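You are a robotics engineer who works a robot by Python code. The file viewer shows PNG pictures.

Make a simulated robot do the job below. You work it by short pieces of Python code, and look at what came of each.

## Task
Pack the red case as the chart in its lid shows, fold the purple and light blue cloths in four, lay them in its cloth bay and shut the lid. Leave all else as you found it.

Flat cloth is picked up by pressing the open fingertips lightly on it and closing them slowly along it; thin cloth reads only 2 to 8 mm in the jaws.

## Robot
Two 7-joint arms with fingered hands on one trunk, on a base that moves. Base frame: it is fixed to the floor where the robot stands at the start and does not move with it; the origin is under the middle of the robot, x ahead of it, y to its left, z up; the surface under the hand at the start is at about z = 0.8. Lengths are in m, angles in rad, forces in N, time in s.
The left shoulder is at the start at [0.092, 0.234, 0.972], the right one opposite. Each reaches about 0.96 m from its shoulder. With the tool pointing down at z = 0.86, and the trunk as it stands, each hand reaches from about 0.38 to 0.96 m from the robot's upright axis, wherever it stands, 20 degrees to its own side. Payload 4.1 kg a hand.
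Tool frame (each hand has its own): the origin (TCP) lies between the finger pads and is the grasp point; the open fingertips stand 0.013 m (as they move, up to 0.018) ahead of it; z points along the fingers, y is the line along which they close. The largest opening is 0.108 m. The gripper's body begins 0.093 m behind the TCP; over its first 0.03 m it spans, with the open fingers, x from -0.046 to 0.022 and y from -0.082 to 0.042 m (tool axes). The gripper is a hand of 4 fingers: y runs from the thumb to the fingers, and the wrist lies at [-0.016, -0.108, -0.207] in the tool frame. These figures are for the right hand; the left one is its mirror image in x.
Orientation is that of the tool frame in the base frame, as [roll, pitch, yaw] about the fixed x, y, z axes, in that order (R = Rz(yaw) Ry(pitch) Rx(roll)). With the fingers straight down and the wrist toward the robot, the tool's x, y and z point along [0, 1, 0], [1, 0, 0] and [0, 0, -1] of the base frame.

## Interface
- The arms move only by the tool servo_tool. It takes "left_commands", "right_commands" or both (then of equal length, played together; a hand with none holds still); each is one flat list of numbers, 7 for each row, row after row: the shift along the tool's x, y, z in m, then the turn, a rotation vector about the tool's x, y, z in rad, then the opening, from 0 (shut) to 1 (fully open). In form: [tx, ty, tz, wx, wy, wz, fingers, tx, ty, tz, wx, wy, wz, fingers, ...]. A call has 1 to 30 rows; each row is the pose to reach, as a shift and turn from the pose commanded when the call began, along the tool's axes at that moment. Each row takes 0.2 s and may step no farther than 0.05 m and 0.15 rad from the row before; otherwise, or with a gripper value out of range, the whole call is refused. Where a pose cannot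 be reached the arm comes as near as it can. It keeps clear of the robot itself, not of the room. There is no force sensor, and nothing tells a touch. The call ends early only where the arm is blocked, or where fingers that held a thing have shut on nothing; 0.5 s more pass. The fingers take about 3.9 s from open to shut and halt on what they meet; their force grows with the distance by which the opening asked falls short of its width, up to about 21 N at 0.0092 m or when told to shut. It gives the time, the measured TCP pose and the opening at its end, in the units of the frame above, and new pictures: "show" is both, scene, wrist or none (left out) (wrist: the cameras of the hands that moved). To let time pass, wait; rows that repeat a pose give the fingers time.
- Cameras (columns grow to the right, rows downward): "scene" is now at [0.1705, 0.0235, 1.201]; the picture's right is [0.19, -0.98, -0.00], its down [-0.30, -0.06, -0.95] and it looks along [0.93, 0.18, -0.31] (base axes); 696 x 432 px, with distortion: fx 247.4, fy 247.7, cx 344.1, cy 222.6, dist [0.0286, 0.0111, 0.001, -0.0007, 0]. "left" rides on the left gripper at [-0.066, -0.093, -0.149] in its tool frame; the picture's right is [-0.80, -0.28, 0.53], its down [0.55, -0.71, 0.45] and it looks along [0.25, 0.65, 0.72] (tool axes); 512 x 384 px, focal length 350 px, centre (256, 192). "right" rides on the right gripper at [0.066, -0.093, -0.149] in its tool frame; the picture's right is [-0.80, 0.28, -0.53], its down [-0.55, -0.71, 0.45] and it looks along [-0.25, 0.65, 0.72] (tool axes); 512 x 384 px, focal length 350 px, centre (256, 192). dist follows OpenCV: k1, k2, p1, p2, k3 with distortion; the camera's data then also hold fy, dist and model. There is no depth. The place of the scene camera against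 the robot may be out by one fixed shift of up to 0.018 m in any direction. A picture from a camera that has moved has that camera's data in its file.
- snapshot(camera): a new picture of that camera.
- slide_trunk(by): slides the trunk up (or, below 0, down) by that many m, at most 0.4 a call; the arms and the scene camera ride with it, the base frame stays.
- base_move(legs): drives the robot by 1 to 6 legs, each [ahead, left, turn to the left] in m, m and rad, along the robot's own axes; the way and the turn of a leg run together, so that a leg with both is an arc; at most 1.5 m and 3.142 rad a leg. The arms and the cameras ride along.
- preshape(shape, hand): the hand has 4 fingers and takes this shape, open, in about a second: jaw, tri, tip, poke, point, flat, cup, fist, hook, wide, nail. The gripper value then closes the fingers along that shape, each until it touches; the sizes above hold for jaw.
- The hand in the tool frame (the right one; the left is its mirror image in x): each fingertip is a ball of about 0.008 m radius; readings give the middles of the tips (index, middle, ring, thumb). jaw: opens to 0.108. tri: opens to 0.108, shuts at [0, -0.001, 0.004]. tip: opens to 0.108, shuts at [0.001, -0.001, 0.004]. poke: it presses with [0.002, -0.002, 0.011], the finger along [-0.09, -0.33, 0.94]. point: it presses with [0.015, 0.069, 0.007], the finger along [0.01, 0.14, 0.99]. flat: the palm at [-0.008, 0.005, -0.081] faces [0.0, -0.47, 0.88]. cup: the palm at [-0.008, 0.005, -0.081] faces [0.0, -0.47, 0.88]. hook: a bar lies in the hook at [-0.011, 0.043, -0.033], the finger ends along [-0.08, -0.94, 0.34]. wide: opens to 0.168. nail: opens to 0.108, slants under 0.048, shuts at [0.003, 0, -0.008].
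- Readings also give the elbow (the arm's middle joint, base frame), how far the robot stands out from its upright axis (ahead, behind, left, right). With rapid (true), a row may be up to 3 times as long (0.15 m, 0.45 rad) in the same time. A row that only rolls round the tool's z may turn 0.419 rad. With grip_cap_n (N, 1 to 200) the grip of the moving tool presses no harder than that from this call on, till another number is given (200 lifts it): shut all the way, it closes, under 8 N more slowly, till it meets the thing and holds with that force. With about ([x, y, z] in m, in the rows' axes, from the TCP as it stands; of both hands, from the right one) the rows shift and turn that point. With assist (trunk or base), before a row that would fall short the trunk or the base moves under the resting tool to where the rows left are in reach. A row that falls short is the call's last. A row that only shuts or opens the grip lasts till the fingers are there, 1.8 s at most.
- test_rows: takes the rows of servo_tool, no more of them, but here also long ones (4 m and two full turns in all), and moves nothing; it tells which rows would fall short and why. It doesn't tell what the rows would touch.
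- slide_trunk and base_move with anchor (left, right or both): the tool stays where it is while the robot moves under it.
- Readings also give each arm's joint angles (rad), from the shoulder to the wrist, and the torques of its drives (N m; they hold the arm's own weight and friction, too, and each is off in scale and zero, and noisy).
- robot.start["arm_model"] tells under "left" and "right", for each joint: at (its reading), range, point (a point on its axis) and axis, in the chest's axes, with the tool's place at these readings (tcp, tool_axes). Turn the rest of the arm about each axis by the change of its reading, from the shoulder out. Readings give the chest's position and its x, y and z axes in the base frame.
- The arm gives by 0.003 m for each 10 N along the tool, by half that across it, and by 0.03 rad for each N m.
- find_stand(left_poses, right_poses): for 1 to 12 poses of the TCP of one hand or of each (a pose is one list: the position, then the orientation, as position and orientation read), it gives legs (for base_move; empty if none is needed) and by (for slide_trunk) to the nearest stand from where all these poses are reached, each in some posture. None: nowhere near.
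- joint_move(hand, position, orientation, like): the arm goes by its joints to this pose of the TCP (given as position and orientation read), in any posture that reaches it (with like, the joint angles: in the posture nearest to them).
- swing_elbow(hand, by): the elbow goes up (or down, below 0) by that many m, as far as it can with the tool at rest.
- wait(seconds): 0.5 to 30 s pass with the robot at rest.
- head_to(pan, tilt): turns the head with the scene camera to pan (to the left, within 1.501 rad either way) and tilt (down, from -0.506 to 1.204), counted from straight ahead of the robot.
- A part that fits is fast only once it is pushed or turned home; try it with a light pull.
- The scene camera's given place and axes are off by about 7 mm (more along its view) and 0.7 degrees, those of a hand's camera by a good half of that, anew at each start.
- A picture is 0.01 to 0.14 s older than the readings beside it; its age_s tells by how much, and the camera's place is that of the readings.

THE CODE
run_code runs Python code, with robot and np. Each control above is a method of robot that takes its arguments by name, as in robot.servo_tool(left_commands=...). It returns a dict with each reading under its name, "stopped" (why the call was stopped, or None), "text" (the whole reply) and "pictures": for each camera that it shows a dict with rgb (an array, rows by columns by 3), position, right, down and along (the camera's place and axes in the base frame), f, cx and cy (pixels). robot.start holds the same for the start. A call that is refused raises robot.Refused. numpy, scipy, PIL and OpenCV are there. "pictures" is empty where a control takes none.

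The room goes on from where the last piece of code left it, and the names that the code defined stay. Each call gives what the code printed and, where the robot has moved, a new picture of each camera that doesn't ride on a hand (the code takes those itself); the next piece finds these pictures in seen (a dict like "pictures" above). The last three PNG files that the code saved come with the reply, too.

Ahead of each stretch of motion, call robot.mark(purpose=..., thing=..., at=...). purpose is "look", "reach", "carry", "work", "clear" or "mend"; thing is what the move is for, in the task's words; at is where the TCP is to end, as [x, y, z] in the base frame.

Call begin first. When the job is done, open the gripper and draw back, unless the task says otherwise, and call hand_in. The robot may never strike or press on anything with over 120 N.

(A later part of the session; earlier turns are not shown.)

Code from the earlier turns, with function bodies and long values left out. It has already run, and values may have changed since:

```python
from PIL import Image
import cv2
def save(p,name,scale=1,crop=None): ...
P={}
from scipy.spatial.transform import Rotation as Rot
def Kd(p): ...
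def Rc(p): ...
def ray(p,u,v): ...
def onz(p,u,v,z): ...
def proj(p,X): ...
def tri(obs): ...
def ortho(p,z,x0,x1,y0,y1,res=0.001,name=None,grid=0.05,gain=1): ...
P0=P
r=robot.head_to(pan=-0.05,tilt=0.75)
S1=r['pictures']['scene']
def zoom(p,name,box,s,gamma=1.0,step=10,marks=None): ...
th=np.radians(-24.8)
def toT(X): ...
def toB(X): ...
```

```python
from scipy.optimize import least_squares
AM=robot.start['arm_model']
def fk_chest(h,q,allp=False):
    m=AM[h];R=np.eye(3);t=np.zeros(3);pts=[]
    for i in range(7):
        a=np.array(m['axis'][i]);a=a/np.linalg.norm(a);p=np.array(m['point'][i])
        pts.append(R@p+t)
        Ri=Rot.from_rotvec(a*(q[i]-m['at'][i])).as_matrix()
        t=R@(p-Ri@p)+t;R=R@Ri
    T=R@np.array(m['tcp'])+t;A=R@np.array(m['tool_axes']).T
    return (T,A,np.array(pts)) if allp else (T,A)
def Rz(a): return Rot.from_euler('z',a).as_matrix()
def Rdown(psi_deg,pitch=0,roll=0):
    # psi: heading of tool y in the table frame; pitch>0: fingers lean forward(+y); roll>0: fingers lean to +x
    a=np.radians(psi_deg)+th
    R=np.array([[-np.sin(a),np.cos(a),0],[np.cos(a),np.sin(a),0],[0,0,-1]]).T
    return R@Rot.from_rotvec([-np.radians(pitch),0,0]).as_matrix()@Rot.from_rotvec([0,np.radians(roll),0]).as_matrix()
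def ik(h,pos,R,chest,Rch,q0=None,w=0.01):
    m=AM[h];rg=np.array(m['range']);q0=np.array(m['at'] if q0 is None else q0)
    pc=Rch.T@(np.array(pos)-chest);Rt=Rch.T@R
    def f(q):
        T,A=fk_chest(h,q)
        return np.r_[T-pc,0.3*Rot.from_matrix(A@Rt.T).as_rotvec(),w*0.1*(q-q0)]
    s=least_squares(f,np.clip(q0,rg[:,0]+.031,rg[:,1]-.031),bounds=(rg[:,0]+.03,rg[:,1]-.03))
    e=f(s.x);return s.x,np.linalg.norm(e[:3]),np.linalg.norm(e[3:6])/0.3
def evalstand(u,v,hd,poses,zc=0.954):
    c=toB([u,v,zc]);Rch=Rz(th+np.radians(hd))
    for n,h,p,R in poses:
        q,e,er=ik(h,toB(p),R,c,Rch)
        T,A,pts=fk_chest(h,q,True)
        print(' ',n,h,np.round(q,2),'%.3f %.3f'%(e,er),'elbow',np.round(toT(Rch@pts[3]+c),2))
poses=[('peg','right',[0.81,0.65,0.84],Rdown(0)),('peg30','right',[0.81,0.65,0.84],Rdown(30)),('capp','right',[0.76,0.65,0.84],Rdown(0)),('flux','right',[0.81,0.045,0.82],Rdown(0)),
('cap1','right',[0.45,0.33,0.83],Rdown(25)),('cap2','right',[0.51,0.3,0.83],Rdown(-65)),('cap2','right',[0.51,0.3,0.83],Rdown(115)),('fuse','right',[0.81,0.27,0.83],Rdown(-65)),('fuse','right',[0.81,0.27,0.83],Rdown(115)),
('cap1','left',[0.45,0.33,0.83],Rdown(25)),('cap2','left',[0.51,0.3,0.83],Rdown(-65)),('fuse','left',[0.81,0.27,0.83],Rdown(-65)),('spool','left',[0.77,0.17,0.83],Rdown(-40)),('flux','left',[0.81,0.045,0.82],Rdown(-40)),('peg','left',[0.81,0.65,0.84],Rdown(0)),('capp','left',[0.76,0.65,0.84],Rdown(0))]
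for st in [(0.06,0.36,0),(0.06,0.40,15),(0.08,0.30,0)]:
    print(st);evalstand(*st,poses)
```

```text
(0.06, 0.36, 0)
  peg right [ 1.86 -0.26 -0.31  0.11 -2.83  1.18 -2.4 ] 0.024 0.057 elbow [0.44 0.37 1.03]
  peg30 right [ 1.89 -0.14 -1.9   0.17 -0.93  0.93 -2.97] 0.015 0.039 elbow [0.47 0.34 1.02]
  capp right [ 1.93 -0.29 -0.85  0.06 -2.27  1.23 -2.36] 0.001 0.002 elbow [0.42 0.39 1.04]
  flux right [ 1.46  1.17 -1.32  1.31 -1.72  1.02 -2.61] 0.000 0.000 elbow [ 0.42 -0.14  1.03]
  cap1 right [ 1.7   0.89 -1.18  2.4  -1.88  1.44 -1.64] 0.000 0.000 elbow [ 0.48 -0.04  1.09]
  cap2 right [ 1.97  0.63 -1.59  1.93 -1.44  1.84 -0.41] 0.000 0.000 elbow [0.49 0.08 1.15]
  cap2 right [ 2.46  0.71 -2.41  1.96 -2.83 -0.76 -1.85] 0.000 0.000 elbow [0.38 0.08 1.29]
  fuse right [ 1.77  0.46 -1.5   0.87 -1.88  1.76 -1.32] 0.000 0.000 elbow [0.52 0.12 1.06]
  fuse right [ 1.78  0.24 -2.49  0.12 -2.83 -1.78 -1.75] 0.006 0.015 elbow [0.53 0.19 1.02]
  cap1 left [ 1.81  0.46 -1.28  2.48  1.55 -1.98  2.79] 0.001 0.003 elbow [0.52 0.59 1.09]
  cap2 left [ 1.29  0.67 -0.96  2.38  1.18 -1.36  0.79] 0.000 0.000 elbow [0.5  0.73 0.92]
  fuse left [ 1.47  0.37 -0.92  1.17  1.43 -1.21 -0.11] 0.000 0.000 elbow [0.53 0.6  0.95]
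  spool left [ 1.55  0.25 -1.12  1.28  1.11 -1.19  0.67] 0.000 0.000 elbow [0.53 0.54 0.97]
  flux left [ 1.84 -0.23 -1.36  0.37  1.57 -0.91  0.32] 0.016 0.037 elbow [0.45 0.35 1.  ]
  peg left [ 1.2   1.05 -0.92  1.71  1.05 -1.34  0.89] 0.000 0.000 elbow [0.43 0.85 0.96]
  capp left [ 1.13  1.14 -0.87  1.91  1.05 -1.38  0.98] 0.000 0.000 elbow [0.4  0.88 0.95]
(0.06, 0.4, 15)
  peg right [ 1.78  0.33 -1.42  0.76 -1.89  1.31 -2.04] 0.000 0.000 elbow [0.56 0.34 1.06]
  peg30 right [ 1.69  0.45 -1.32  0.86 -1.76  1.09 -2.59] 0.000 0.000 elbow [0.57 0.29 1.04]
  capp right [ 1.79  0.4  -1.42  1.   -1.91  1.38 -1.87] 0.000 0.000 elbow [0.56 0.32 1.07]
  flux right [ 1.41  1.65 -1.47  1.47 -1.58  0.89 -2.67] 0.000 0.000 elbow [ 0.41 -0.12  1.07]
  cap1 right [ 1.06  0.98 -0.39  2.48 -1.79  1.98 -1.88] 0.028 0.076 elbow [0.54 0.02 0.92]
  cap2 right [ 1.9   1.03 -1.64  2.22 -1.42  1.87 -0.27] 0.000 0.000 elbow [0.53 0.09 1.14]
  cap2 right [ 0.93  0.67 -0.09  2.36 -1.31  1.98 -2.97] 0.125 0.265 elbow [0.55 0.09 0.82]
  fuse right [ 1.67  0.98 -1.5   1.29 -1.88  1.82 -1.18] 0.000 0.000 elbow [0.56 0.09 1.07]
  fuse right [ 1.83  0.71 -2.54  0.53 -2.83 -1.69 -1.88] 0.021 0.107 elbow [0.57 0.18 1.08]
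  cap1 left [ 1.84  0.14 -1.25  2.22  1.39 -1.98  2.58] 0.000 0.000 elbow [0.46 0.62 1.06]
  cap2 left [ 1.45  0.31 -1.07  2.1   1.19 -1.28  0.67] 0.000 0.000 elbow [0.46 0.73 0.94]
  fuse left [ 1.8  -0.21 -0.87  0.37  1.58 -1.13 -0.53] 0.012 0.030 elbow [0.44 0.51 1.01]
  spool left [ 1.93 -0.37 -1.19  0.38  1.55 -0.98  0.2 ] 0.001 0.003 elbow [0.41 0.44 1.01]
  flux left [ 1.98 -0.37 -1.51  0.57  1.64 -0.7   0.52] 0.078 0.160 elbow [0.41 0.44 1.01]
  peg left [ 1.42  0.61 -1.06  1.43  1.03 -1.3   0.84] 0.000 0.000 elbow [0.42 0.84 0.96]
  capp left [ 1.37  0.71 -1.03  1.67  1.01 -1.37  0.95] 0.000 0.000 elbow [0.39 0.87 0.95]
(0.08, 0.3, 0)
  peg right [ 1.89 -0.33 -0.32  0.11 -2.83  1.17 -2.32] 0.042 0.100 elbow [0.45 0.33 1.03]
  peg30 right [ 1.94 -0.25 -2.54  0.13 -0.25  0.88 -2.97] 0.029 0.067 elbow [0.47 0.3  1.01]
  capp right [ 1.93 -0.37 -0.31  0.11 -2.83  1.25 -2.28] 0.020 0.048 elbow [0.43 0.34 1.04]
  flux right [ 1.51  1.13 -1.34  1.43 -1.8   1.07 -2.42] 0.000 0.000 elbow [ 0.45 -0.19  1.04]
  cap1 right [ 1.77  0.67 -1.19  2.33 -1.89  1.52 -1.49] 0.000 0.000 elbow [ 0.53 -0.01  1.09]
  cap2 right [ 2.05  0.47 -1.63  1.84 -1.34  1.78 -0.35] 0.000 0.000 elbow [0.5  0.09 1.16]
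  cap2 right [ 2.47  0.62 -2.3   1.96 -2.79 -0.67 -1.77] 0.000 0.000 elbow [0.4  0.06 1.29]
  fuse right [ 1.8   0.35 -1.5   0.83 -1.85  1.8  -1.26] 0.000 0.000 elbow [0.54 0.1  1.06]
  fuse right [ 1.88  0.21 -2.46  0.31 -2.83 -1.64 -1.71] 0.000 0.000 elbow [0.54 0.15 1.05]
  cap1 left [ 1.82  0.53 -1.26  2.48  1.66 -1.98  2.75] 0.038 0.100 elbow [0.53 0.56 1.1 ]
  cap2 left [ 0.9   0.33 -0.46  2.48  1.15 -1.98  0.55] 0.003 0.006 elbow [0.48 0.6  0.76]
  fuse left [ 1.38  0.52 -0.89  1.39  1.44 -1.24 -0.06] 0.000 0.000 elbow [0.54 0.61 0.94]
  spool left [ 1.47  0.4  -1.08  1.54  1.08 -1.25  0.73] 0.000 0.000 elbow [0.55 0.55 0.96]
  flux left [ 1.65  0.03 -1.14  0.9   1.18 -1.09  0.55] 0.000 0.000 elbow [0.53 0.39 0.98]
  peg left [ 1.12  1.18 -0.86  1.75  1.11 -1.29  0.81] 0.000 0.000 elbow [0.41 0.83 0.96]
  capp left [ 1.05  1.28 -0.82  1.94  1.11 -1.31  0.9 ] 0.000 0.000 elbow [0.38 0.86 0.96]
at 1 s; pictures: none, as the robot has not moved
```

```python
poses=[('cap1','left',[0.45,0.33,0.83],Rdown(25)),('cap2','left',[0.51,0.3,0.83],Rdown(-65)),('fuse','left',[0.81,0.27,0.83],Rdown(-65)),('spool','left',[0.77,0.17,0.83],Rdown(-40)),('flux','left',[0.81,0.045,0.82],Rdown(-40)),('flux','left',[0.81,0.045,0.82],Rdown(-55)),('tape','left',[0.67,0.06,0.82],Rdown(-40)),('peg','left',[0.81,0.65,0.84],Rdown(0)),('peg','left',[0.81,0.65,0.84],Rdown(-45)),('capp','left',[0.76,0.65,0.84],Rdown(0)),
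('clothn','left',[0.38,0.42,0.81],Rdown(0)),('clothn','right',[0.38,0.12,0.81],Rdown(0)),
('can','left',[0.705,0.26,0.88],Rdown(90,0,0)@Rot.from_rotvec([0,-np.radians(70),0]).as_matrix()),
('can','left',[0.705,0.26,0.88],Rdown(60,0,0)@Rot.from_rotvec([0,-np.radians(70),0]).as_matrix()),
('can','left',[0.705,0.26,0.88],Rdown(90,0,0)@Rot.from_rotvec([0,np.radians(70),0]).as_matrix()),
('canp','left',[0.69,0.6,0.84],Rdown(0,0,20)),
]
for zc in [1.05,1.12]:
    print(zc);evalstand(0.07,0.29,0,poses,zc)
print(Rz(-th)@poses[12][3]);print(Rz(-th)@poses[15][3])
```

```text
1.05
  cap1 left [ 1.61  0.47 -1.52  2.48  1.3  -1.98  2.77] 0.042 0.097 elbow [0.54 0.55 1.1 ]
  cap2 left [ 0.8   0.62 -0.79  2.48  0.97 -1.55  0.51] 0.000 0.000 elbow [0.43 0.69 0.86]
  fuse left [ 1.26  0.5  -0.96  1.36  1.38 -1.12 -0.13] 0.000 0.000 elbow [0.53 0.6  0.99]
  spool left [ 1.33  0.38 -1.16  1.51  0.96 -1.14  0.72] 0.000 0.000 elbow [0.53 0.55 0.99]
  flux left [ 1.52 -0.01 -1.22  0.86  1.1  -0.97  0.54] 0.000 0.000 elbow [0.51 0.39 1.02]
  flux left [ 1.52 -0.03 -1.12  0.75  1.29 -0.95  0.1 ] 0.000 0.000 elbow [0.51 0.38 1.02]
  tape left [ 1.37  0.19 -1.24  1.59  0.82 -1.24  1.01] 0.000 0.000 elbow [0.53 0.48 0.99]
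  peg left [ 0.99  1.12 -0.91  1.7   0.98 -1.15  0.82] 0.000 0.000 elbow [0.4  0.82 1.01]
  peg left [ 0.97  1.05 -0.68  1.43  1.54 -1.18 -0.33] 0.000 0.000 elbow [0.41 0.8  0.99]
  capp left [ 0.9   1.22 -0.87  1.89  0.95 -1.17  0.91] 0.000 0.000 elbow [0.36 0.85 1.01]
  clothn left [-0.12 -0.37 -0.88  2.48 -0.98 -1.98  0.07] 0.060 0.140 elbow [0.12 0.37 0.7 ]
  clothn right [ 2.28  0.57 -2.23  2.48 -2.06  0.93 -0.71] 0.066 0.189 elbow [0.45 0.05 1.33]
  can left [ 0.71 -0.16 -0.86  1.5  -0.93 -1.98  2.6 ] 0.000 0.000 elbow [0.38 0.42 0.77]
  can left [ 0.87  0.34 -1.21  1.96 -0.38 -1.82  2.79] 0.000 0.000 elbow [0.46 0.58 0.83]
  can left [ 2.   -0.08 -2.54  0.83  2.83 -1.98  1.71] 0.097 0.348 elbow [0.48 0.33 1.15]
  canp left [ 1.01  1.17 -1.08  2.19  0.69 -1.58  1.11] 0.000 0.000 elbow [0.39 0.83 1.02]
1.12
  cap1 left [ 1.45  0.44 -1.71  2.48  1.01 -1.98  2.81] 0.030 0.055 elbow [0.54 0.56 1.1 ]
  cap2 left [ 0.88  0.79 -1.14  2.43  0.79 -1.2   0.6 ] 0.000 0.000 elbow [0.43 0.74 0.97]
  fuse left [ 1.19  0.47 -1.01  1.31  1.33 -1.02 -0.17] 0.000 0.000 elbow [0.52 0.6  1.02]
  spool left [ 1.24  0.34 -1.21  1.45  0.86 -1.05  0.72] 0.000 0.000 elbow [0.52 0.55 1.02]
  flux left [ 1.44 -0.07 -1.28  0.76  1.07 -0.86  0.52] 0.000 0.000 elbow [0.5  0.38 1.06]
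  flux left [ 1.45 -0.11 -1.17  0.62  1.3  -0.84  0.02] 0.000 0.000 elbow [0.5  0.36 1.06]
  tape left [ 1.26  0.15 -1.31  1.53  0.71 -1.17  1.01] 0.000 0.000 elbow [0.52 0.47 1.01]
  peg left [ 0.89  1.07 -0.94  1.66  0.87 -1.05  0.85] 0.000 0.000 elbow [0.39 0.81 1.04]
  peg left [ 0.9   1.01 -0.72  1.4   1.51 -1.07 -0.38] 0.000 0.000 elbow [0.41 0.8  1.03]
  capp left [ 0.79  1.16 -0.9   1.85  0.83 -1.08  0.94] 0.000 0.000 elbow [0.36 0.84 1.04]
  clothn left [-0.38 -0.37 -0.8   2.48 -0.85 -1.71  0.03] 0.039 0.092 elbow [0.04 0.36 0.78]
  clothn right [ 2.07  0.12 -2.31  2.48 -2.35  1.18 -0.14] 0.058 0.142 elbow [0.49 0.19 1.28]
  can left [ 0.68 -0.09 -1.    1.43 -0.81 -1.98  2.81] 0.000 0.000 elbow [0.38 0.44 0.83]
  can left [ 0.78  0.34 -1.28  1.86 -0.46 -1.72  2.89] 0.000 0.000 elbow [0.43 0.59 0.87]
  can left [ 1.87 -0.12 -2.54  0.72  2.8  -1.98  1.75] 0.095 0.328 elbow [0.49 0.33 1.17]
  canp left [ 0.9   1.11 -1.14  2.13  0.54 -1.51  1.14] 0.000 0.000 elbow [0.38 0.82 1.05]
[[-0.342   0.      0.9397]
 [-0.      1.      0.    ]
 [-0.9397  0.     -0.342 ]]
[[ 0.      1.     -0.    ]
 [ 0.9397  0.      0.342 ]
 [ 0.342   0.     -0.9397]]
at 1 s; pictures: none, as the robot has not moved
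```

```python
poses=[('cap1','left',[0.452,0.325,0.835],Rdown(25)),('cap2','left',[0.51,0.3,0.835],Rdown(-65)),('fuse','left',[0.81,0.27,0.83],Rdown(-65)),('flux','left',[0.81,0.045,0.825],Rdown(-35)),('flux_r','right',[0.81,0.045,0.825],Rdown(0)),('peg','left',[0.81,0.65,0.84],Rdown(0)),('fluxp','right',[0.81,0.53,0.84],Rdown(0)),
('can','left',[0.705,0.26,0.88],Rdown(70,0,-70)),
('canp','left',[0.69,0.6,0.84],Rdown(0,0,20)),
]
for st,zc in [((0.02,0.2,0),1.08),((0.01,0.16,0),1.08),((0.03,0.15,0),1.1),((0.0,0.25,-10),1.1)]:
    print(st,zc);evalstand(*st,poses,zc)
```

```text
(0.02, 0.2, 0) 1.08
  cap1 left [ 1.28  0.77 -1.45  2.48  0.92 -1.98  2.35] 0.048 0.082 elbow [0.45 0.6  1.05]
  cap2 left [ 0.87  1.04 -0.93  2.4   1.13 -1.1   0.35] 0.000 0.000 elbow [0.35 0.72 0.99]
  fuse left [ 1.22  0.52 -0.87  1.12  1.47 -1.15 -0.45] 0.000 0.000 elbow [0.47 0.52 1.01]
  flux left [ 1.43  0.12 -1.21  0.89  1.08 -0.94  0.51] 0.000 0.000 elbow [0.48 0.35 1.03]
  flux_r right [ 1.43  0.78 -1.4   1.15 -1.95  0.95 -2.32] 0.000 0.000 elbow [ 0.46 -0.19  1.1 ]
  peg left [ 1.01  1.07 -0.92  1.33  1.11 -0.99  0.51] 0.000 0.000 elbow [0.36 0.72 1.03]
  fluxp right [ 1.67 -0.32 -0.47  0.12 -2.83  0.95 -2.3 ] 0.065 0.136 elbow [0.41 0.21 1.09]
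  can left [ 0.82  0.46 -1.16  1.88 -0.37 -1.77  2.87] 0.000 0.000 elbow [0.39 0.54 0.86]
  canp left [ 0.92  1.23 -1.04  1.95  0.68 -1.32  0.92] 0.000 0.000 elbow [0.31 0.76 1.04]
(0.01, 0.16, 0) 1.08
  cap1 left [ 1.09  0.88 -1.29  2.48  0.8  -1.98  2.13] 0.053 0.078 elbow [0.4  0.62 1.01]
  cap2 left [ 0.83  1.13 -0.88  2.38  1.23 -1.05  0.23] 0.000 0.000 elbow [0.31 0.7  1.  ]
  fuse left [ 1.22  0.55 -0.83  1.06  1.5  -1.18 -0.54] 0.000 0.000 elbow [0.46 0.5  1.01]
  flux left [ 1.4   0.21 -1.19  0.97  1.08 -0.95  0.48] 0.000 0.000 elbow [0.47 0.35 1.03]
  flux_r right [ 1.46  0.68 -1.4   1.07 -1.95  0.97 -2.3 ] 0.000 0.000 elbow [ 0.46 -0.19  1.1 ]
  peg left [ 1.03  1.06 -0.91  1.19  1.19 -0.96  0.36] 0.000 0.000 elbow [0.36 0.67 1.04]
  fluxp right [ 1.68 -0.34 -0.48  0.12 -2.83  0.91 -2.27] 0.090 0.184 elbow [0.39 0.18 1.09]
  can left [ 0.76  0.53 -1.09  1.9  -0.38 -1.7   2.84] 0.000 0.000 elbow [0.37 0.53 0.85]
  canp left [ 0.89  1.27 -1.02  1.88  0.71 -1.23  0.85] 0.000 0.000 elbow [0.29 0.72 1.05]
(0.03, 0.15, 0) 1.1
  cap1 left [ 0.97  0.88 -1.29  2.48  0.66 -1.98  2.08] 0.066 0.078 elbow [0.4  0.62 0.99]
  cap2 left [ 0.76  1.17 -0.9   2.42  1.17 -1.01  0.24] 0.000 0.000 elbow [0.31 0.7  1.02]
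  fuse left [ 1.15  0.61 -0.84  1.19  1.48 -1.15 -0.49] 0.000 0.000 elbow [0.46 0.51 1.01]
  flux left [ 1.33  0.27 -1.2   1.11  1.   -0.97  0.57] 0.000 0.000 elbow [0.49 0.37 1.03]
  flux_r right [ 1.44  0.69 -1.42  1.15 -2.02  0.97 -2.2 ] 0.000 0.000 elbow [ 0.48 -0.21  1.11]
  peg left [ 0.96  1.1  -0.9   1.26  1.18 -0.93  0.39] 0.000 0.000 elbow [0.36 0.68 1.05]
  fluxp right [ 1.66 -0.37 -0.51  0.12 -2.83  0.92 -2.23] 0.086 0.176 elbow [0.4  0.17 1.1 ]
  can left [ 0.7   0.54 -1.1   1.94 -0.43 -1.69  2.85] 0.000 0.000 elbow [0.37 0.53 0.86]
  canp left [ 0.82  1.3  -1.01  1.92  0.67 -1.2   0.88] 0.000 0.000 elbow [0.29 0.72 1.06]
(0.0, 0.25, -10) 1.1
  cap1 left [ 1.28  0.81 -1.53  2.48  0.94 -1.98  2.53] 0.044 0.077 elbow [0.49 0.59 1.07]
  cap2 left [ 0.77  1.11 -0.93  2.42  0.99 -1.07  0.49] 0.000 0.000 elbow [0.38 0.73 1.  ]
  fuse left [ 1.13  0.67 -0.87  1.21  1.43 -1.09 -0.34] 0.000 0.000 elbow [0.49 0.56 1.02]
  flux left [ 1.38  0.23 -1.21  0.88  1.03 -0.93  0.58] 0.000 0.000 elbow [0.49 0.37 1.04]
  flux_r right [ 1.44  0.5  -1.37  0.77 -1.82  0.85 -2.65] 0.000 0.000 elbow [ 0.41 -0.12  1.09]
  peg left [ 0.84  1.25 -0.88  1.47  1.06 -0.95  0.68] 0.000 0.000 elbow [0.37 0.76 1.06]
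  fluxp right [ 1.62 -0.37 -0.57  0.21 -2.73  0.9  -2.37] 0.085 0.169 elbow [0.37 0.2  1.09]
  can left [ 0.78  0.53 -1.15  1.85 -0.37 -1.84  2.96] 0.000 0.000 elbow [0.42 0.55 0.88]
  canp left [ 0.78  1.36 -1.02  2.03  0.64 -1.33  1.07] 0.000 0.000 elbow [0.34 0.78 1.07]
at 1 s; pictures: none, as the robot has not moved
```

```python
from scipy.spatial.transform import Slerp
ST={'r':robot.start}
def upd(r):
    if 'left_position' in r: ST['r']=r
    return r
def pose(h,r=None):
    r=r or ST['r'];return np.array(r[h+'_position']),Rot.from_euler('xyz',r[h+'_orientation']).as_matrix()
CMD={}
VIEWS={}
def snap(c,name=None):
    r=robot.snapshot(camera=c);p=r['pictures'][c]
    if 'left_position' in r: upd(r)
    if c!='scene': p['tp'],p['tR']=pose(c)
    p['cam']=c
    if name: VIEWS[name]=p
    return p
for c in ['left','right']:
    P0[c]['tp'],P0[c]['tR']=pose(c,robot.start);P0[c]['cam']=c
VIEWS['L0']=P0['left'];VIEWS['R0']=P0['right']
def path(p0,R0,g0,wps,vmax=0.04,wmax=0.12,n=None,rnd=0.03,ease=True):
    """wps: list of (pos,R,grip[,vmax]); returns absolute poses per row"""
    Ps=[np.array(p0)];Rs=[R0];Gs=[g0];Ts=[0.]
    for w in wps:
        p=np.array(w[0],float);R=Rs[-1] if w[1] is None else w[1];g=Gs[-1] if w[2] is None else w[2]
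        v=w[3] if len(w)>3 else vmax
        dt=max(np.linalg.norm(p-Ps[-1])/v,Rot.from_matrix(R@Rs[-1].T).magnitude()/wmax,1e-3)
        Ps.append(p);Rs.append(R);Gs.append(g);Ts.append(Ts[-1]+dt)
    T=Ts[-1];sl=Slerp(Ts,Rot.from_matrix(np.array(Rs)));Ps=np.array(Ps)
    N=n or int(np.ceil(T+(1.5 if ease and T>1.5 else 0)))
    if ease and N>2:
        wv=np.ones(N);wv[0]=0.5;wv[-1]=0.35
        if N>4: wv[-2]=0.75
        ts=np.cumsum(wv)/wv.sum()*T
    else: ts=np.arange(1,N+1)/N*T
    out=[]
    for t in ts:
        t=min(t,T);hw=min(0.7,t,T-t) if rnd else 0
        tt=np.clip(t+np.linspace(-hw,hw,7),0,T)
        p=np.array([np.interp(tt,Ts,Ps[:,k]).mean() for k in range(3)])
        out.append((p,sl(t).as_matrix(),float(np.interp(t,Ts,Gs))))
    return out
def torows(p0,R0,seq):
    rows=[]
    for p,R,g in seq: rows+=list(R0.T@(p-p0))+list(Rot.from_matrix(R0.T@R).as_rotvec())+[float(np.clip(g,0,1))]
    return [float(x) for x in rows]
GR={'left':1.0,'right':1.0}
def brief(r,hs=('left','right')):
    print('t',r.get('time_s'),'stopped',r['stopped'])
    for h in hs:
        p,R=pose(h,r);Rt=Rz(-th)@R
        print(' ',h,'T',toT(p),'yaw %.1f'%np.degrees(np.arctan2(Rt[1,1],Rt[0,1])),'z',Rt[:,2].round(3),'gap',r[h+'_finger_gap'],'q',r[h+'_joint angles'])
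def base0(h,usecmd): return CMD[h] if (usecmd and h in CMD) else pose(h)
def play(seqs,usecmd=False,test=False,quiet=False,**kw):
    N=max(len(s) for s in seqs.values())
    seqs={h:s+[s[-1]]*(N-len(s)) for h,s in seqs.items()}
    b={h:base0(h,usecmd) for h in seqs}
    if test:
        k=max(1,int(np.ceil(N/30)))
        r=robot.test_rows(**{h+'_commands':torows(*b[h],s[::-1][::k][::-1]) for h,s in seqs.items()});print(N,'rows:',r['text']);return r
    for i in range(0,N,30):
        a={h+'_commands':torows(*b[h],s[i:i+30]) for h,s in seqs.items()}
        r=upd(robot.servo_tool(**a,**kw))
        for h,s in seqs.items():
            e=s[i:i+30][-1];b[h]=(e[0],e[1]);CMD[h]=b[h];GR[h]=e[2]
        if r['stopped']:
            print(r['text']);
            for h in seqs: CMD.pop(h,None)
            break
    if not quiet: brief(r,list(seqs))
    return r
def W(u,v,z): return toB([u,v,z])
def go(h,wps,usecmd=False,test=False,vmax=0.04,wmax=0.12,n=None,ease=True,g0=None,**kw):
    p0,R0=base0(h,usecmd)
    return play({h:path(p0,R0,GR[h] if g0 is None else g0,wps,vmax,wmax,n,ease=ease)},usecmd,test,**kw)
def grip(h,g,n=1,usecmd=False,**kw):
    p0,R0=base0(h,usecmd);old=CMD.get(h)
    r=play({h:[(p0,R0,g)]*n},usecmd,**kw)
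    if old is not None: CMD[h]=old
    return r
def mark(purpose,thing,at): robot.mark(purpose=purpose,thing=thing,at=[float(x) for x in at])
zt=0.812
for nm,uv in [('c1bl',(274,219.5)),('c1br',(293.5,220)),('c2bl',(305.5,207)),('c2br',(315,207))]:
    print(nm,toT(onz(S1,*uv,zt)))
for nm,uv in [('c1',(271.7,208.7)),('c1',(293.7,209)),('c1',(292.7,202.7)),('c1',(274,202.5)),('c2',(304.3,195.3)),('c2',(315,195.3)),('c2',(315.5,185.5)),('c2',(306,185.5))]:
    print(nm,toT(onz(S1,*uv,zt+0.03)))
r=go('left',[(W(0.45,0.325,0.93),Rdown(25),0.45),(W(0.45,0.325,0.835),None,None)],test=True)
print(robot.snapshot(camera='left').keys())
```

```text
c1bl [0.4353 0.3322 0.812 ]
c1br [0.4488 0.2948 0.812 ]
c2bl [0.4944 0.2921 0.812 ]
c2br [0.5021 0.2732 0.812 ]
c1 [0.4343 0.3299 0.842 ]
c1 [0.4495 0.29   0.842 ]
c1 [0.4658 0.3019 0.842 ]
c1 [0.4523 0.3367 0.842 ]
c2 [0.4961 0.2922 0.842 ]
c2 [0.5044 0.2717 0.842 ]
c2 [0.5364 0.2867 0.842 ]
c2 [0.5287 0.3058 0.842 ]
11 rows: every row is in reach
left fingertips at the last pose, as now bent (base frame): [[0.605, 0.097, 0.832], [0.606, 0.116, 0.832], [0.606, 0.134, 0.836], [0.483, 0.112, 0.834]]
dict_keys(['stopped', 'text', 'taken', 'pictures'])
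at 1 s; pictures: scene
```

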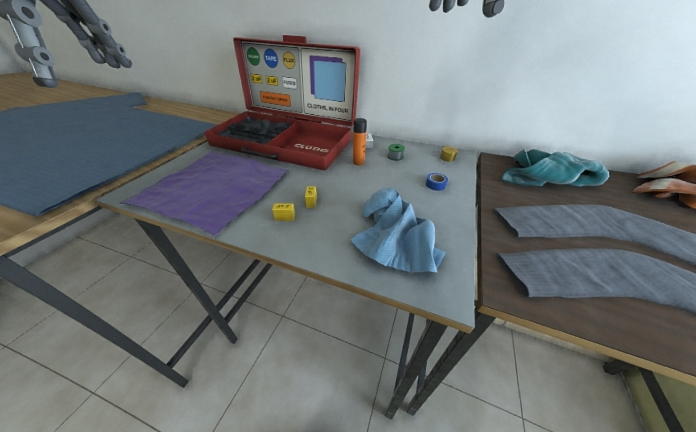

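```python
mark('reach','first 2 uF capacitor',W(0.45,0.315,0.84))
r=upd(robot.preshape(shape='tri',hand='left'));print(r['left_fingertips'],r['left_finger_gap'])
r=go('left',[(W(0.45,0.325,0.95),Rdown(21),0.55)])
print(r['left_fingertips'])
p=snap('left','L1');save(p,'l.png',2)
```

```text
[[-0.0095, 0.0611, 0.0036], [0.0099, 0.0619, 0.0043], [0.0265, -0.008, -0.0543], [0.0068, -0.0609, 0.0017]] 0.1054
t 4.9 stopped None
  left T [0.4493 0.3243 0.9505] yaw 21.1 z [ 0.001  0.001 -1.   ] gap 0.0583 q [1.541, 1.025, -0.911, 2.342, 1.328, -1.744, 1.527]
[[-0.0081, 0.0366, 0.0041], [0.0086, 0.0367, 0.0037], [0.0265, -0.0064, -0.06], [0.0041, -0.0375, 0.0032]]
at 5 s; pictures: scene, l.png
```

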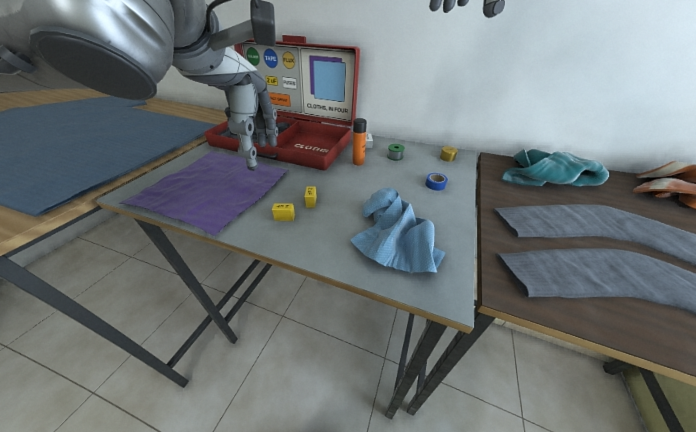

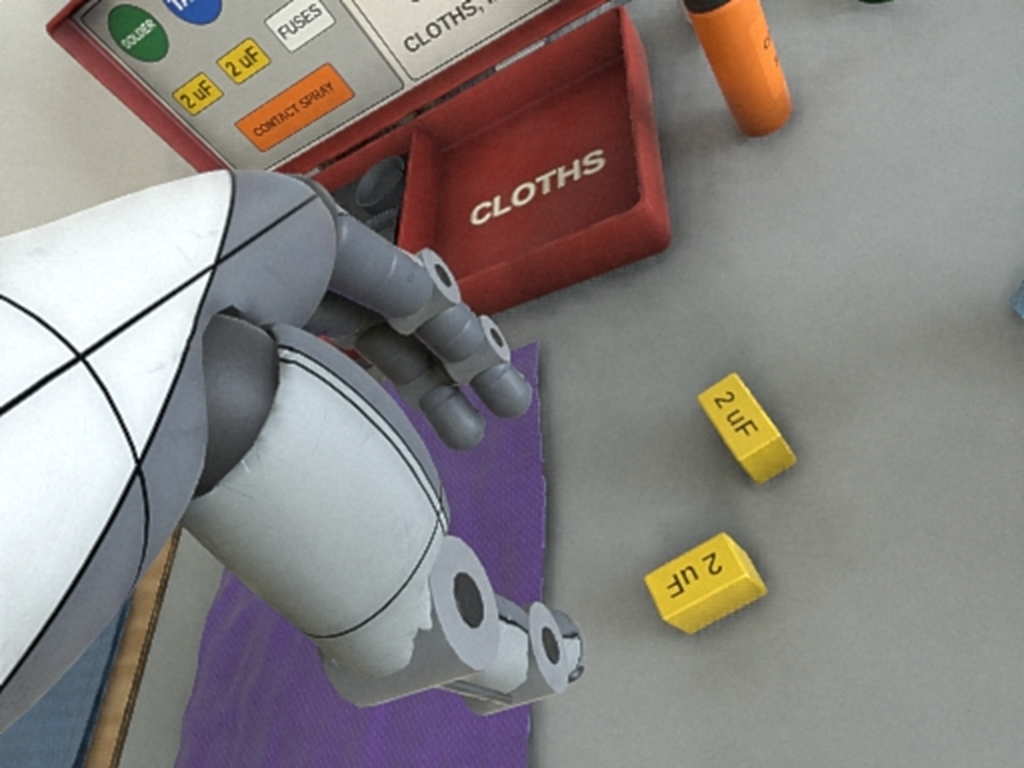

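```python
p2=snap('left');print(np.abs(p2['rgb'].astype(int)-VIEWS['L1']['rgb']).mean())
L1=VIEWS['L1']
zoom(L1,'a.png',(310,175,410,325),7)
zoom(L1,'b.png',(190,0,410,230),5,0.8,marks=[L1['tp']+L1['tR']@np.array(t) for t in ST['r']['left_fingertips']])
zoom(P0['left'],'c.png',(360,0,512,150),7,0.8)
print(ST['r']['chest position'],ST['r']['robot x, y, heading'])
for p in (L1,P0['left']): print(p['tR'].T@(p['position']-p['tp']),p['tR'].T@Rc(p))
```

```text
1.8142564561631944
[0.0037, -0.0001, 0.9542] [-0.0032, -0.0002, 0.001]
[-0.0655 -0.0928 -0.1495] [[-0.7986  0.5486  0.2476]
 [-0.2833 -0.7054  0.6497]
 [ 0.5311  0.4486  0.7188]]
[-0.0655 -0.0927 -0.1496] [[-0.7992  0.5475  0.2477]
 [-0.2822 -0.7059  0.6496]
 [ 0.5306  0.4493  0.7188]]
at 5 s; pictures: a.png, b.png, c.png
```

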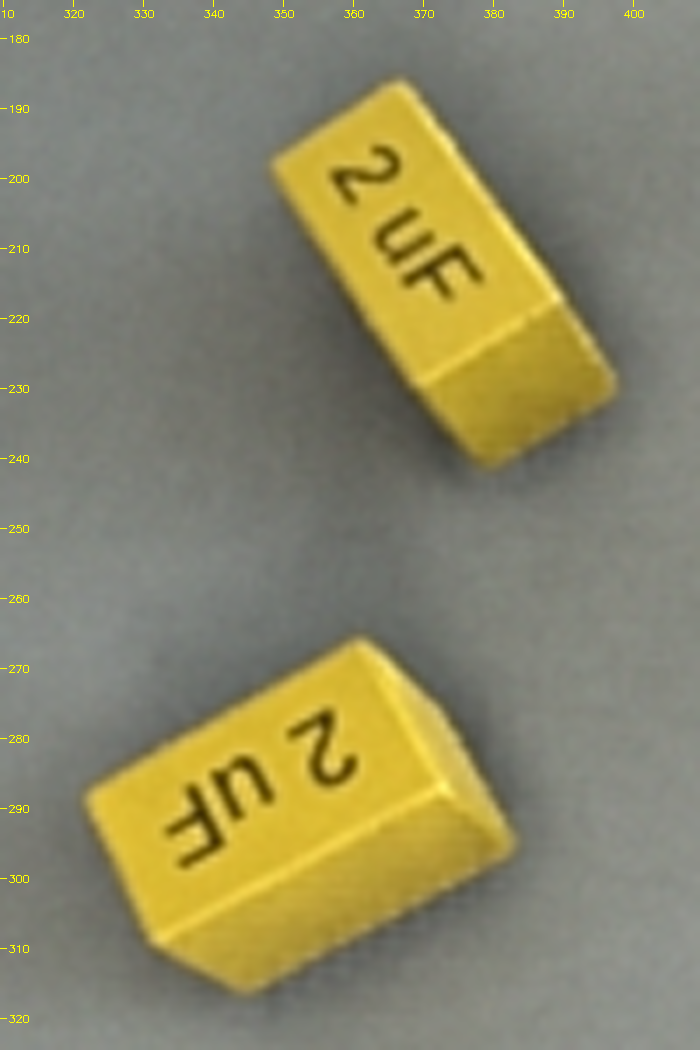

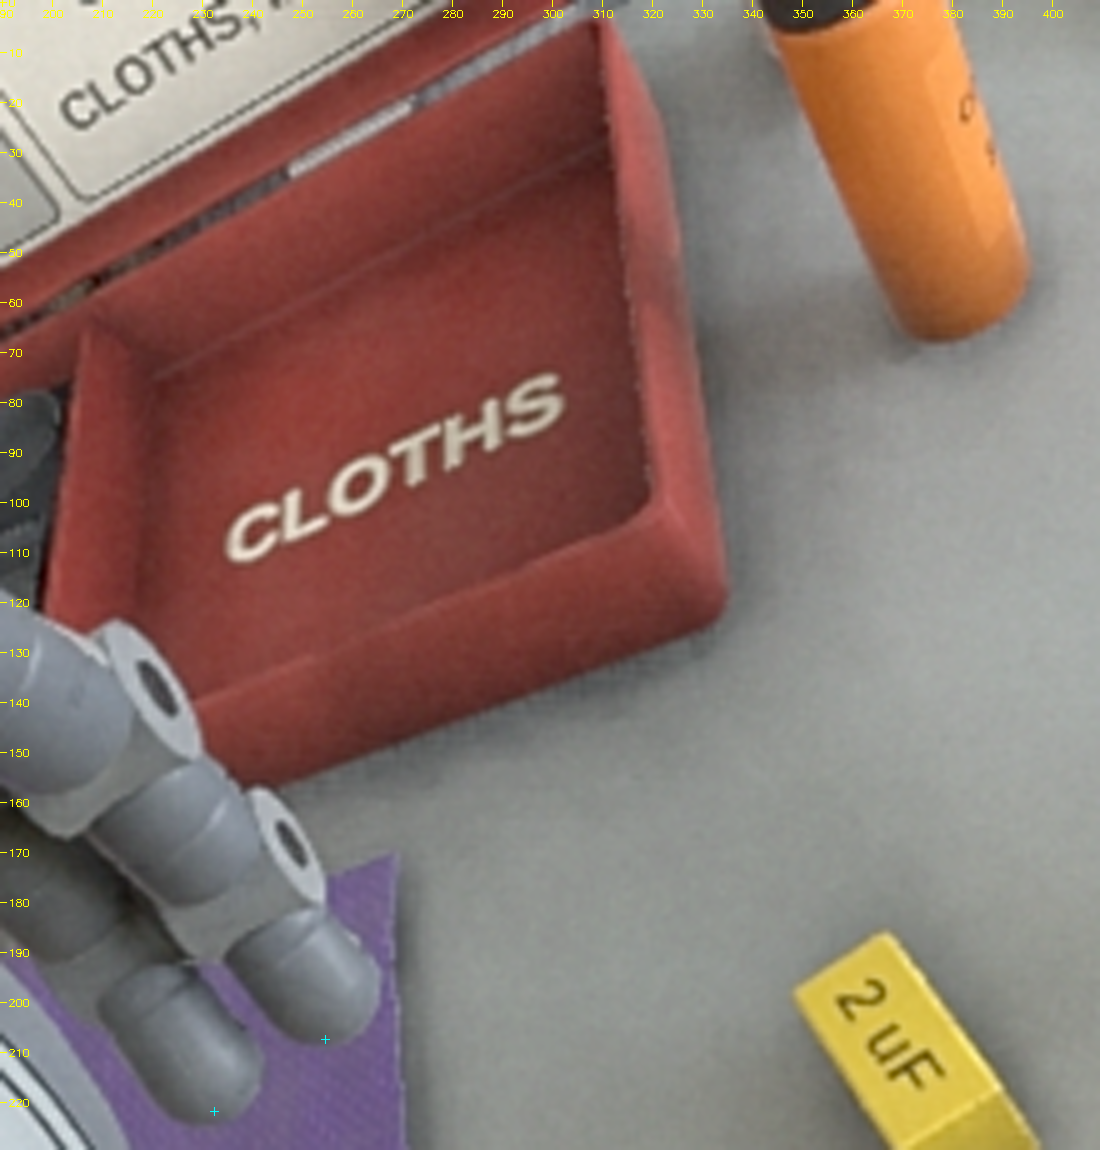

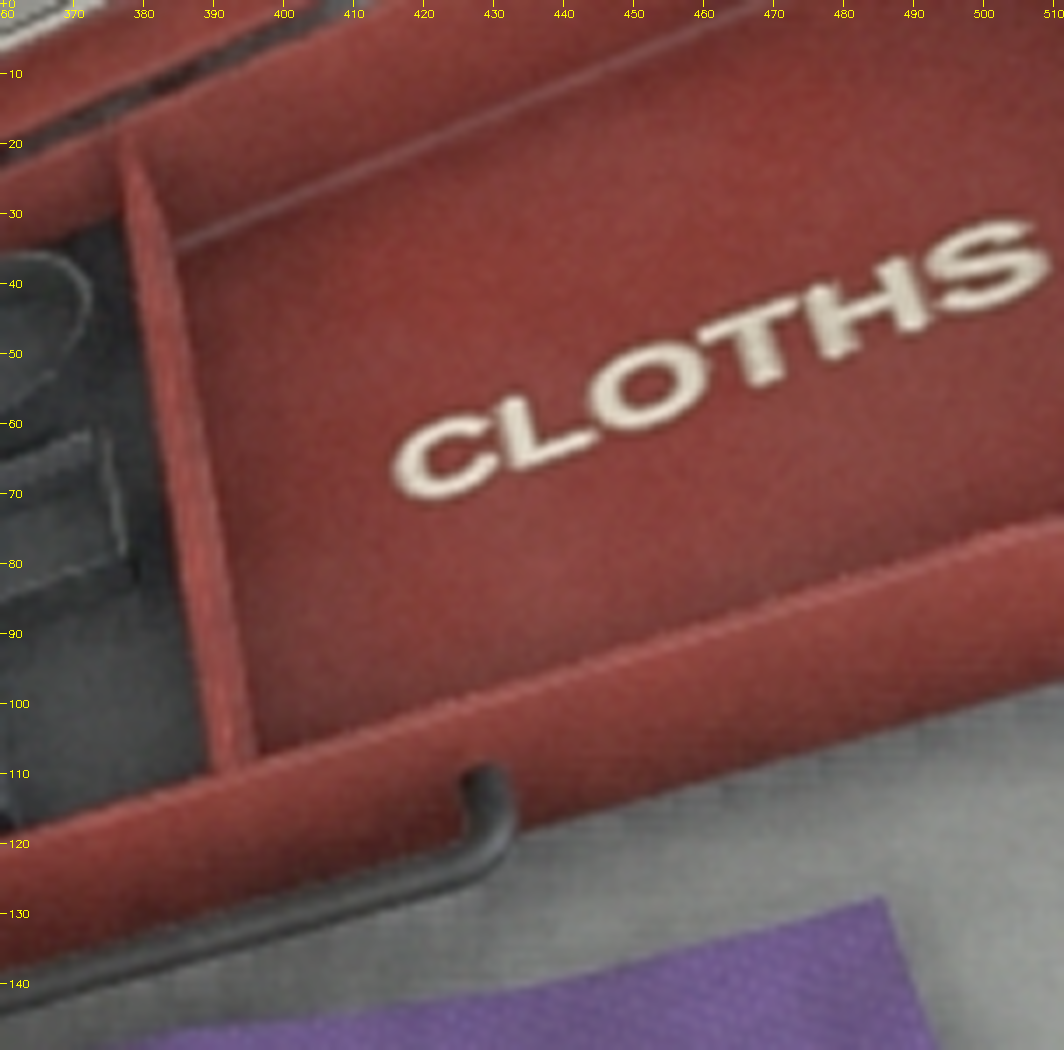

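```python
def snap(c,name=None,n=4):
    ims=[]
    for i in range(n):
        p=robot.snapshot(camera=c)['pictures'][c];ims.append(p['rgb'].astype(float))
    if n>2: ims=ims[1:]
    p['rgb']=np.round(np.mean(ims,0)).astype(np.uint8)
    if c!='scene': p['tp'],p['tR']=pose(c)
    p['cam']=c;p['tips']=ST['r'].get(c+'_fingertips')
    if name: VIEWS[name]=p
    return cal(p,name)
CAL={c:np.zeros(6) for c in('left','right','scene')};DV={}
def cal(p,name=None,c6=None,dv=None):
    c6=CAL[p['cam']] if c6 is None else c6
    if dv is None: dv=DV.get(name,np.zeros(6))
    R=Rc(p);U,_,Vt=np.linalg.svd(R);R=U@Vt
    pos=np.array(p['position'])+R@c6[:3]+dv[:3];R=Rot.from_rotvec(dv[3:]).as_matrix()@R@Rot.from_rotvec(c6[3:]).as_matrix()
    q=dict(p);q['position']=pos;q['right'],q['down'],q['along']=R.T
    return q
def V(n): return cal(VIEWS[n],n)
snap('left','L1');snap('scene','S2')
S1['cam']='scene';VIEWS['S1']=S1;P0['scene']['cam']='scene';VIEWS['S0']=P0['scene']
LM={}
def onplane(p,u,v,X0,nrm):
    r=ray(p,u,v);return p['position']+r*((X0-p['position'])@nrm)/(r@nrm)
def addlm(name,view,uv,X0,nrm,hs,obs=None):
    nrm=np.array(nrm,float);X=onplane(V(view),*uv,np.array(X0,float),nrm)
    LM[name]=dict(X=X,n=nrm,ref=view,hs=hs,obs={view:np.array(uv,float)})
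    if obs: LM[name]['obs'].update({k:np.array(v,float) for k,v in obs.items()})
def patch(p,X,nrm,hs,res):
    a=np.cross(nrm,[0.3,1,0.1]);a/=np.linalg.norm(a);b=np.cross(nrm,a)
    k=int(round(hs/res));g=np.arange(-k,k+1)*res;A,B=np.meshgrid(g,g)
    pts=X+A[...,None]*a+B[...,None]*b
    uv=proj(p,pts.reshape(-1,3)).astype(np.float32).reshape(*A.shape,2)
    im=cv2.remap(p['rgb'].astype(np.float32),uv[...,0],uv[...,1],cv2.INTER_CUBIC)
    return cv2.GaussianBlur(im,(0,0),1.2),a,b
def matchall(views,search=0.015,thr=0.85,names=None,verbose=True):
    for n,l in LM.items():
        if not l['hs'] or (names and n not in names): continue
        pr=V(l['ref']);Xr=onplane(pr,*l['obs'][l['ref']],l['X'],l['n']);res=0.0005
        t,a,b=patch(pr,Xr,l['n'],l['hs'],res);out=[]
        for vn in views:
            if vn==l['ref']: continue
            p=V(vn);uv=proj(p,Xr)[0];H,Wd=p['rgb'].shape[:2]
            if (Xr-p['position'])@p['along']<0.05 or not(6<uv[0]<Wd-6 and 6<uv[1]<H-6): continue
            s,_,_=patch(p,Xr,l['n'],l['hs']+search,res)
            m=cv2.matchTemplate(s.mean(2),t.mean(2),cv2.TM_CCOEFF_NORMED);j,i=np.unravel_index(m.argmax(),m.shape)
            if m[j,i]<thr or min(i,j)==0 or max(i,j)==len(m)-1: l['obs'].pop(vn,None);continue
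            di=(m[j,i-1]-m[j,i+1])/2/(m[j,i-1]-2*m[j,i]+m[j,i+1]);dj=(m[j-1,i]-m[j+1,i])/2/(m[j-1,i]-2*m[j,i]+m[j+1,i])
            c=(len(m)-1)/2;l['obs'][vn]=proj(p,Xr+(i+di-c)*res*a+(j+dj-c)*res*b)[0];out.append('%s:%.2f'%(vn,m[j,i]))
        if verbose and out: print(n,out)
TIPS=[]
def fproj(p,X):
    if 'dist' in p: return proj(p,X)
    Xc=(np.atleast_2d(X)-p['position'])@Rc(p);return Xc[:,:2]/Xc[:,2:]*p['f']+[p['cx'],p['cy']]
def bundle(verbose=True):
    lms=[n for n,l in LM.items() if len(l['obs'])>1];vs=sorted({v for n in lms for v in LM[n]['obs']}|{t[0] for t in TIPS});cams=['left','right','scene']
    x0=np.r_[np.concatenate([CAL[c] for c in cams]),np.concatenate([DV.get(v,np.zeros(6)) for v in vs]),np.concatenate([LM[n]['X'] for n in lms])]
    ob={v:([i for i,n in enumerate(lms) if v in LM[n]['obs']]) for v in vs}
    uv={v:np.array([LM[lms[i]]['obs'][v] for i in ob[v]]) for v in vs}
    sc=np.r_[[.004]*3,[.005]*3,[.004]*3,[.005]*3,[.01]*3,[.01]*3]
    def f(x,det=False):
        C=x[:18].reshape(3,6);D=x[18:18+6*len(vs)].reshape(-1,6);X=x[18+6*len(vs):].reshape(-1,3);res=[x[:18]/sc];dd={}
        for k,v in enumerate(vs):
            p=VIEWS[v];q=cal(p,None,C[cams.index(p['cam'])],D[k]);s=p['cam']=='scene'
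            res.append(D[k]/(np.r_[[.002]*3,[.002]*3] if s else np.r_[[.0005]*3,[.001]*3]))
            if ob[v]:
                e=fproj(q,X[ob[v]])-uv[v];res.append(e.ravel()/0.35);dd[v]=e
            for t in TIPS:
                if t[0]==v:
                    q0=cal(p,None,C[cams.index(p['cam'])],np.zeros(6))
                    e=fproj(q0,p['tp']+p['tR']@np.array(t[1]))[0]-t[2];res.append(e/1.5)
                    if det and verbose: print('tip',v,e.round(1))
        return dd if det else np.concatenate(res)
    s=least_squares(f,x0,x_scale=0.001,loss='soft_l1',f_scale=2);x=s.x
    for i,c in enumerate(cams): CAL[c]=x[6*i:6*i+6].copy()
    for k,v in enumerate(vs): DV[v]=x[18+6*k:24+6*k].copy()
    for i,n in enumerate(lms): LM[n]['X']=x[18+6*len(vs)+3*i:][:3].copy()
    sd=np.sqrt(np.diag(np.linalg.inv(s.jac.T@s.jac)))
    dd=f(x,True)
    for i,c in enumerate(cams): print(c,(CAL[c]*1000).round(1),'+-',(sd[6*i:6*i+6]*1000).round(1))
    if verbose:
        for v in dd: print(v,len(dd[v]),'rms %.2f'%np.sqrt((dd[v]**2).mean()),'worst',lms[ob[v][np.abs(dd[v]).max(1).argmax()]],'%.1f'%np.abs(dd[v]).max(),(DV[v]*1000).round(1))
        for i,n in enumerate(lms): print(n,toT(LM[n]['X']),len(LM[n]['obs']),(sd[18+6*len(vs)+3*i:][:3]*1000).round(1))
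Z=[0,0,1.]
addlm('C','L0',(427,64),[0,0,0.816],Z,0.015);addlm('T','L0',(460,52),[0,0,0.816],Z,0.015);addlm('S','L0',(490,40),[0,0,0.816],Z,0.014)
addlm('pur','L0',(485.7,127.6),[0,0,0.814],Z,0,obs={'L1':(268.4,169.8),'S1':(288.3,169.5),'R0':(5,116.3)})
addlm('pur2','L0',(290.5,174.7),[0,0,0.814],Z,0.01)
nl=toB([-1,0,0.1]);nl/=np.linalg.norm(nl);Xl=W(0.885,0.5,0.95)
for n,uv in dict(sol=(69,17),uf1=(99,46),uf2=(122,30),fus=(150,13),con=(131,62),spr=(163,45),clo=(213,17)).items(): addlm(n,'L1',uv,Xl,nl,0.016)
addlm('cap1','L1',(347,287),[0,0,0.842],Z,0.0095);addlm('cap2','L1',(368,207),[0,0,0.842],Z,0.0095)
TIPS+=[('L1',[-0.0081,0.0366,0.0041],np.array([253.3,196.7])),('L1',[0.0086,0.0367,0.0037],np.array([229.8,212.4]))]
matchall(['L0','L1','R0','S0','S1'],0.025,0.75)
bundle()
```

```text
C ['L1:0.99', 'R0:0.99', 'S0:0.78', 'S1:0.79']
T ['L1:0.99', 'R0:0.99', 'S0:0.79', 'S1:0.78']
S ['L1:0.99', 'R0:0.99', 'S0:0.80', 'S1:0.77']
pur2 ['L1:0.85', 'S1:0.85']
sol ['S0:0.91', 'S1:0.94']
uf1 ['S1:0.78']
uf2 ['S1:0.83']
fus ['S1:0.75']
con ['L0:0.97', 'S0:0.78', 'S1:0.86']
spr ['S0:0.78', 'S1:0.80']
clo ['R0:0.93', 'S0:0.76', 'S1:0.78']
cap1 ['S0:0.79']
tip L1 [-0.6  0.7]
tip L1 [ 1.2 -0.8]
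left [ 0.8  4.9 -6.3 -4.1  1.9  0.8] +- [1.  1.2 3.8 4.6 3.6 2.8]
right [ 4.1  0.   2.8 -1.5  4.2  2.1] +- [3.3 2.6 3.3 3.8 4.6 3.9]
scene [ 4.2  5.7 19.8  4.1 -2.4 -2.2] +- [2.9 3.9 4.4 5.4 4.3 3.7]
L0 6 rms 0.11 worst pur2 0.3 [ 0.   0.1  0.   0.4 -0.  -0.2]
L1 13 rms 2.45 worst pur2 12.5 [-0.1  0.   0.1 -0.3  0.2  0.3]
R0 5 rms 0.03 worst clo 0.1 [ 0.  -0.1  0.  -0.1 -0.1 -0.2]
S0 8 rms 0.07 worst S 0.1 [-1.2 -0.6 -1.5 -0.3  1.3 -0.4]
S1 12 rms 1.06 worst pur2 5.1 [ 2.3  0.1  0.2  0.1 -1.6  0.5]
C [0.7434 0.4446 0.8054] 5 [3.9 1.7 3.6]
T [0.7441 0.4045 0.8055] 5 [3.9 1.7 3.6]
S [0.7465 0.3703 0.8056] 5 [3.9 1.6 3.7]
pur [0.616  0.4017 0.8054] 4 [3.2 1.6 3.4]
pur2 [0.6259 0.6563 0.7959] 3 [3.9 2.1 3.8]
sol [0.8759 0.6487 0.9874] 3 [22.8  6.4  5.4]
uf1 [0.8752 0.6521 0.931 ] 2 [27.4  7.8  7.9]
uf2 [0.8806 0.6    0.929 ] 2 [24.7  5.5  7.5]
fus [0.8802 0.5401 0.926 ] 2 [19.1  3.2  6.4]
con [0.8706 0.6279 0.8841] 4 [4.8 2.2 3.7]
spr [0.8715 0.5576 0.8792] 3 [15.4  3.2  6.5]
clo [0.8712 0.4581 0.8755] 4 [5.8 1.9 4.1]
cap1 [0.457  0.313  0.8346] 2 [3.  1.4 4.5]
at 5 s; pictures: none, as the robot has not moved
```

```python
LM['pur2']['obs']={'L0':np.array([290.5,174.7]),'S1':np.array([212.5,151.5])};LM['pur2']['hs']=0
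for n,l in LM.items():
    if n in('sol','uf1','uf2','fus','con','spr','clo'): l['n']=toB([-1,0,0.04])/np.linalg.norm([1,0.04])
addlm('c1a','L1',(321.3,288.3),[0,0,0.835],Z,0,obs={'S1':(273.8,202.3)})
addlm('c1b','L1',(373,287.3),[0,0,0.835],Z,0,obs={'S1':(293.9,209)})
addlm('c1c','L1',(344.7,316.7),[0,0,0.805],Z,0,obs={'S1':(274,219.8)})
addlm('c2a','L1',(369,229.8),[0,0,0.835],Z,0,obs={'S1':(304.3,195.3)})
addlm('c2b','L1',(398,230.3),[0,0,0.805],Z,0,obs={'S1':(315,207.2)})
matchall(['L0','L1','R0','S0','S1'],0.006,0.72,verbose=False)
bundle()
def boxpts(c,yaw,d,w,z0,z1):
    a=np.radians(yaw);e1=np.array([np.cos(a),np.sin(a)]);e2=np.array([-np.sin(a),np.cos(a)])
    return {(i,j,k):W(*(np.array(c)+i*d/2*e1+j*w/2*e2),z1 if k else z0) for i in(-1,1) for j in(-1,1) for k in(0,1)}
def fitbox(obs,x0,zt=None):
    def f(x):
        B=boxpts(x[:2],x[2],x[3],x[4],x[5],x[6])
        e=np.concatenate([proj(p,B[k])[0]-uv for p,k,uv in obs])
        return np.r_[e,(x[5]-zt)*5000] if zt else e
    s=least_squares(f,x0,x_scale=[.001,.001,1,.001,.001,.001,.001]);print(s.x,'res',np.abs(s.fun).max().round(2));return s.x
L1=V('L1')
o1=[(L1,(1,1,1),(321.3,288.3)),(L1,(1,-1,1),(361,265.2)),(L1,(-1,-1,1),(373,287.3)),(L1,(-1,1,1),(331.3,309.2)),(L1,(-1,1,0),(344.7,316.7)),(L1,(-1,-1,0),(383.5,295.5))]
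o2=[(L1,(1,1,1),(366.8,185.6)),(L1,(-1,1,1),(347.8,197.8)),(L1,(-1,-1,1),(369,229.8)),(L1,(1,-1,1),(389.3,217)),(L1,(1,-1,0),(398,230.3)),(L1,(-1,-1,0),(379,242))]
c1=fitbox(o1,[.45,.31,21,.02,.04,.803,.835],0.803);c2=fitbox(o2,[.52,.29,-66,.02,.04,.803,.835],0.803)
```

```text
tip L1 [-0.6  0.7]
tip L1 [ 1.1 -0.8]
left [ 0.9  5.1 -4.5 -3.4  1.2  0.9] +- [1.  1.2 3.4 4.3 3.4 2.8]
right [ 4.3 -0.3  3.  -1.9  4.2  2.6] +- [3.3 2.5 3.2 3.8 4.6 3.9]
scene [ 3.7  4.7 15.7  1.7 -2.  -1.7] +- [2.7 3.5 3.5 4.9 4.  3.6]
L0 6 rms 0.02 worst pur2 0.0 [-0.   0.  -0.   0.1  0.   0.1]
L1 18 rms 0.07 worst c1b 0.2 [-0.1  0.   0.1  0.   0.1 -0. ]
R0 5 rms 0.03 worst clo 0.1 [ 0.  -0.1  0.  -0.1 -0.1 -0.2]
S0 11 rms 0.05 worst T 0.1 [-0.8 -0.4 -1.  -0.1  0.6  0.1]
S1 18 rms 0.50 worst c1b 2.8 [ 1.5  0.   0.1 -0.  -0.7  0.1]
C [0.7446 0.4457 0.8041] 5 [3.6 1.6 3.4]
T [0.7454 0.4055 0.8041] 5 [3.5 1.6 3.4]
S [0.748  0.3713 0.804 ] 5 [3.6 1.6 3.4]
pur [0.6169 0.4027 0.8042] 4 [3.  1.5 3.2]
pur2 [0.6215 0.6534 0.8013] 2 [3.8 2.  3.9]
sol [0.8887 0.6595 0.9842] 3 [21.8  6.1  5.2]
uf1 [0.8786 0.6549 0.9296] 2 [29.6  8.4  8.4]
uf2 [0.8778 0.5979 0.9295] 3 [21.2  4.7  6.7]
fus [0.8775 0.5385 0.9265] 3 [18.6  3.1  6.3]
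con [0.8715 0.6287 0.8833] 4 [4.6 2.1 3.6]
spr [0.8714 0.5577 0.879 ] 3 [15.8  3.2  6.5]
clo [0.873  0.4592 0.8743] 4 [5.5 1.9 3.9]
cap1 [0.4589 0.3151 0.8301] 3 [2.7 1.3 3.7]
cap2 [0.5235 0.289  0.8305] 2 [3.1 1.3 4.1]
c1a [0.4601 0.336  0.8318] 2 [2.7 1.4 3.8]
c1b [0.4561 0.2947 0.8304] 2 [2.6 1.3 3.8]
c1c [0.4426 0.329  0.8022] 2 [2.7 1.5 4. ]
c2a [0.5015 0.2905 0.8332] 2 [2.8 1.3 3.8]
c2b [0.5107 0.2738 0.8001] 2 [2.9 1.3 4. ]
[ 0.458   0.315  21.1479  0.019   0.0368  0.803   0.8323] res 0.58
[  0.5227   0.2889 -68.0574   0.019    0.0367   0.803    0.8321] res 0.22
at 5 s; pictures: none, as the robot has not moved
```

```python
r=go('left',[(W(0.458,0.315,0.865),Rdown(21),0.38)])
p=snap('left','L2');save(p,'l.png',2)
print(r['left_fingertips'])
matchall(['L2'],0.006,0.85)
zoom(p,'b.png',(200,170,380,340),6,0.8,marks=[p['tp']+p['tR']@np.array(t) for t in p['tips']]+list(boxpts(c1[:2],*c1[2:]).values()))
```

```text
t 6.2 stopped None
  left T [0.4578 0.3148 0.8647] yaw 21.0 z [ 0.001  0.001 -1.   ] gap 0.0418 q [1.398, 0.965, -1.033, 2.403, 1.098, -1.705, 1.592]
[[-0.0088, 0.0275, 0.0043], [0.0085, 0.0281, 0.0034], [0.0265, -0.0064, -0.06], [0.0019, -0.0281, 0.0027]]
C ['L2:0.99']
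T ['L2:0.99']
S ['L2:0.99']
con ['L2:0.98']
cap1 ['L2:0.97']
cap2 ['L2:0.95']
at 6 s; pictures: scene, l.png, b.png
```

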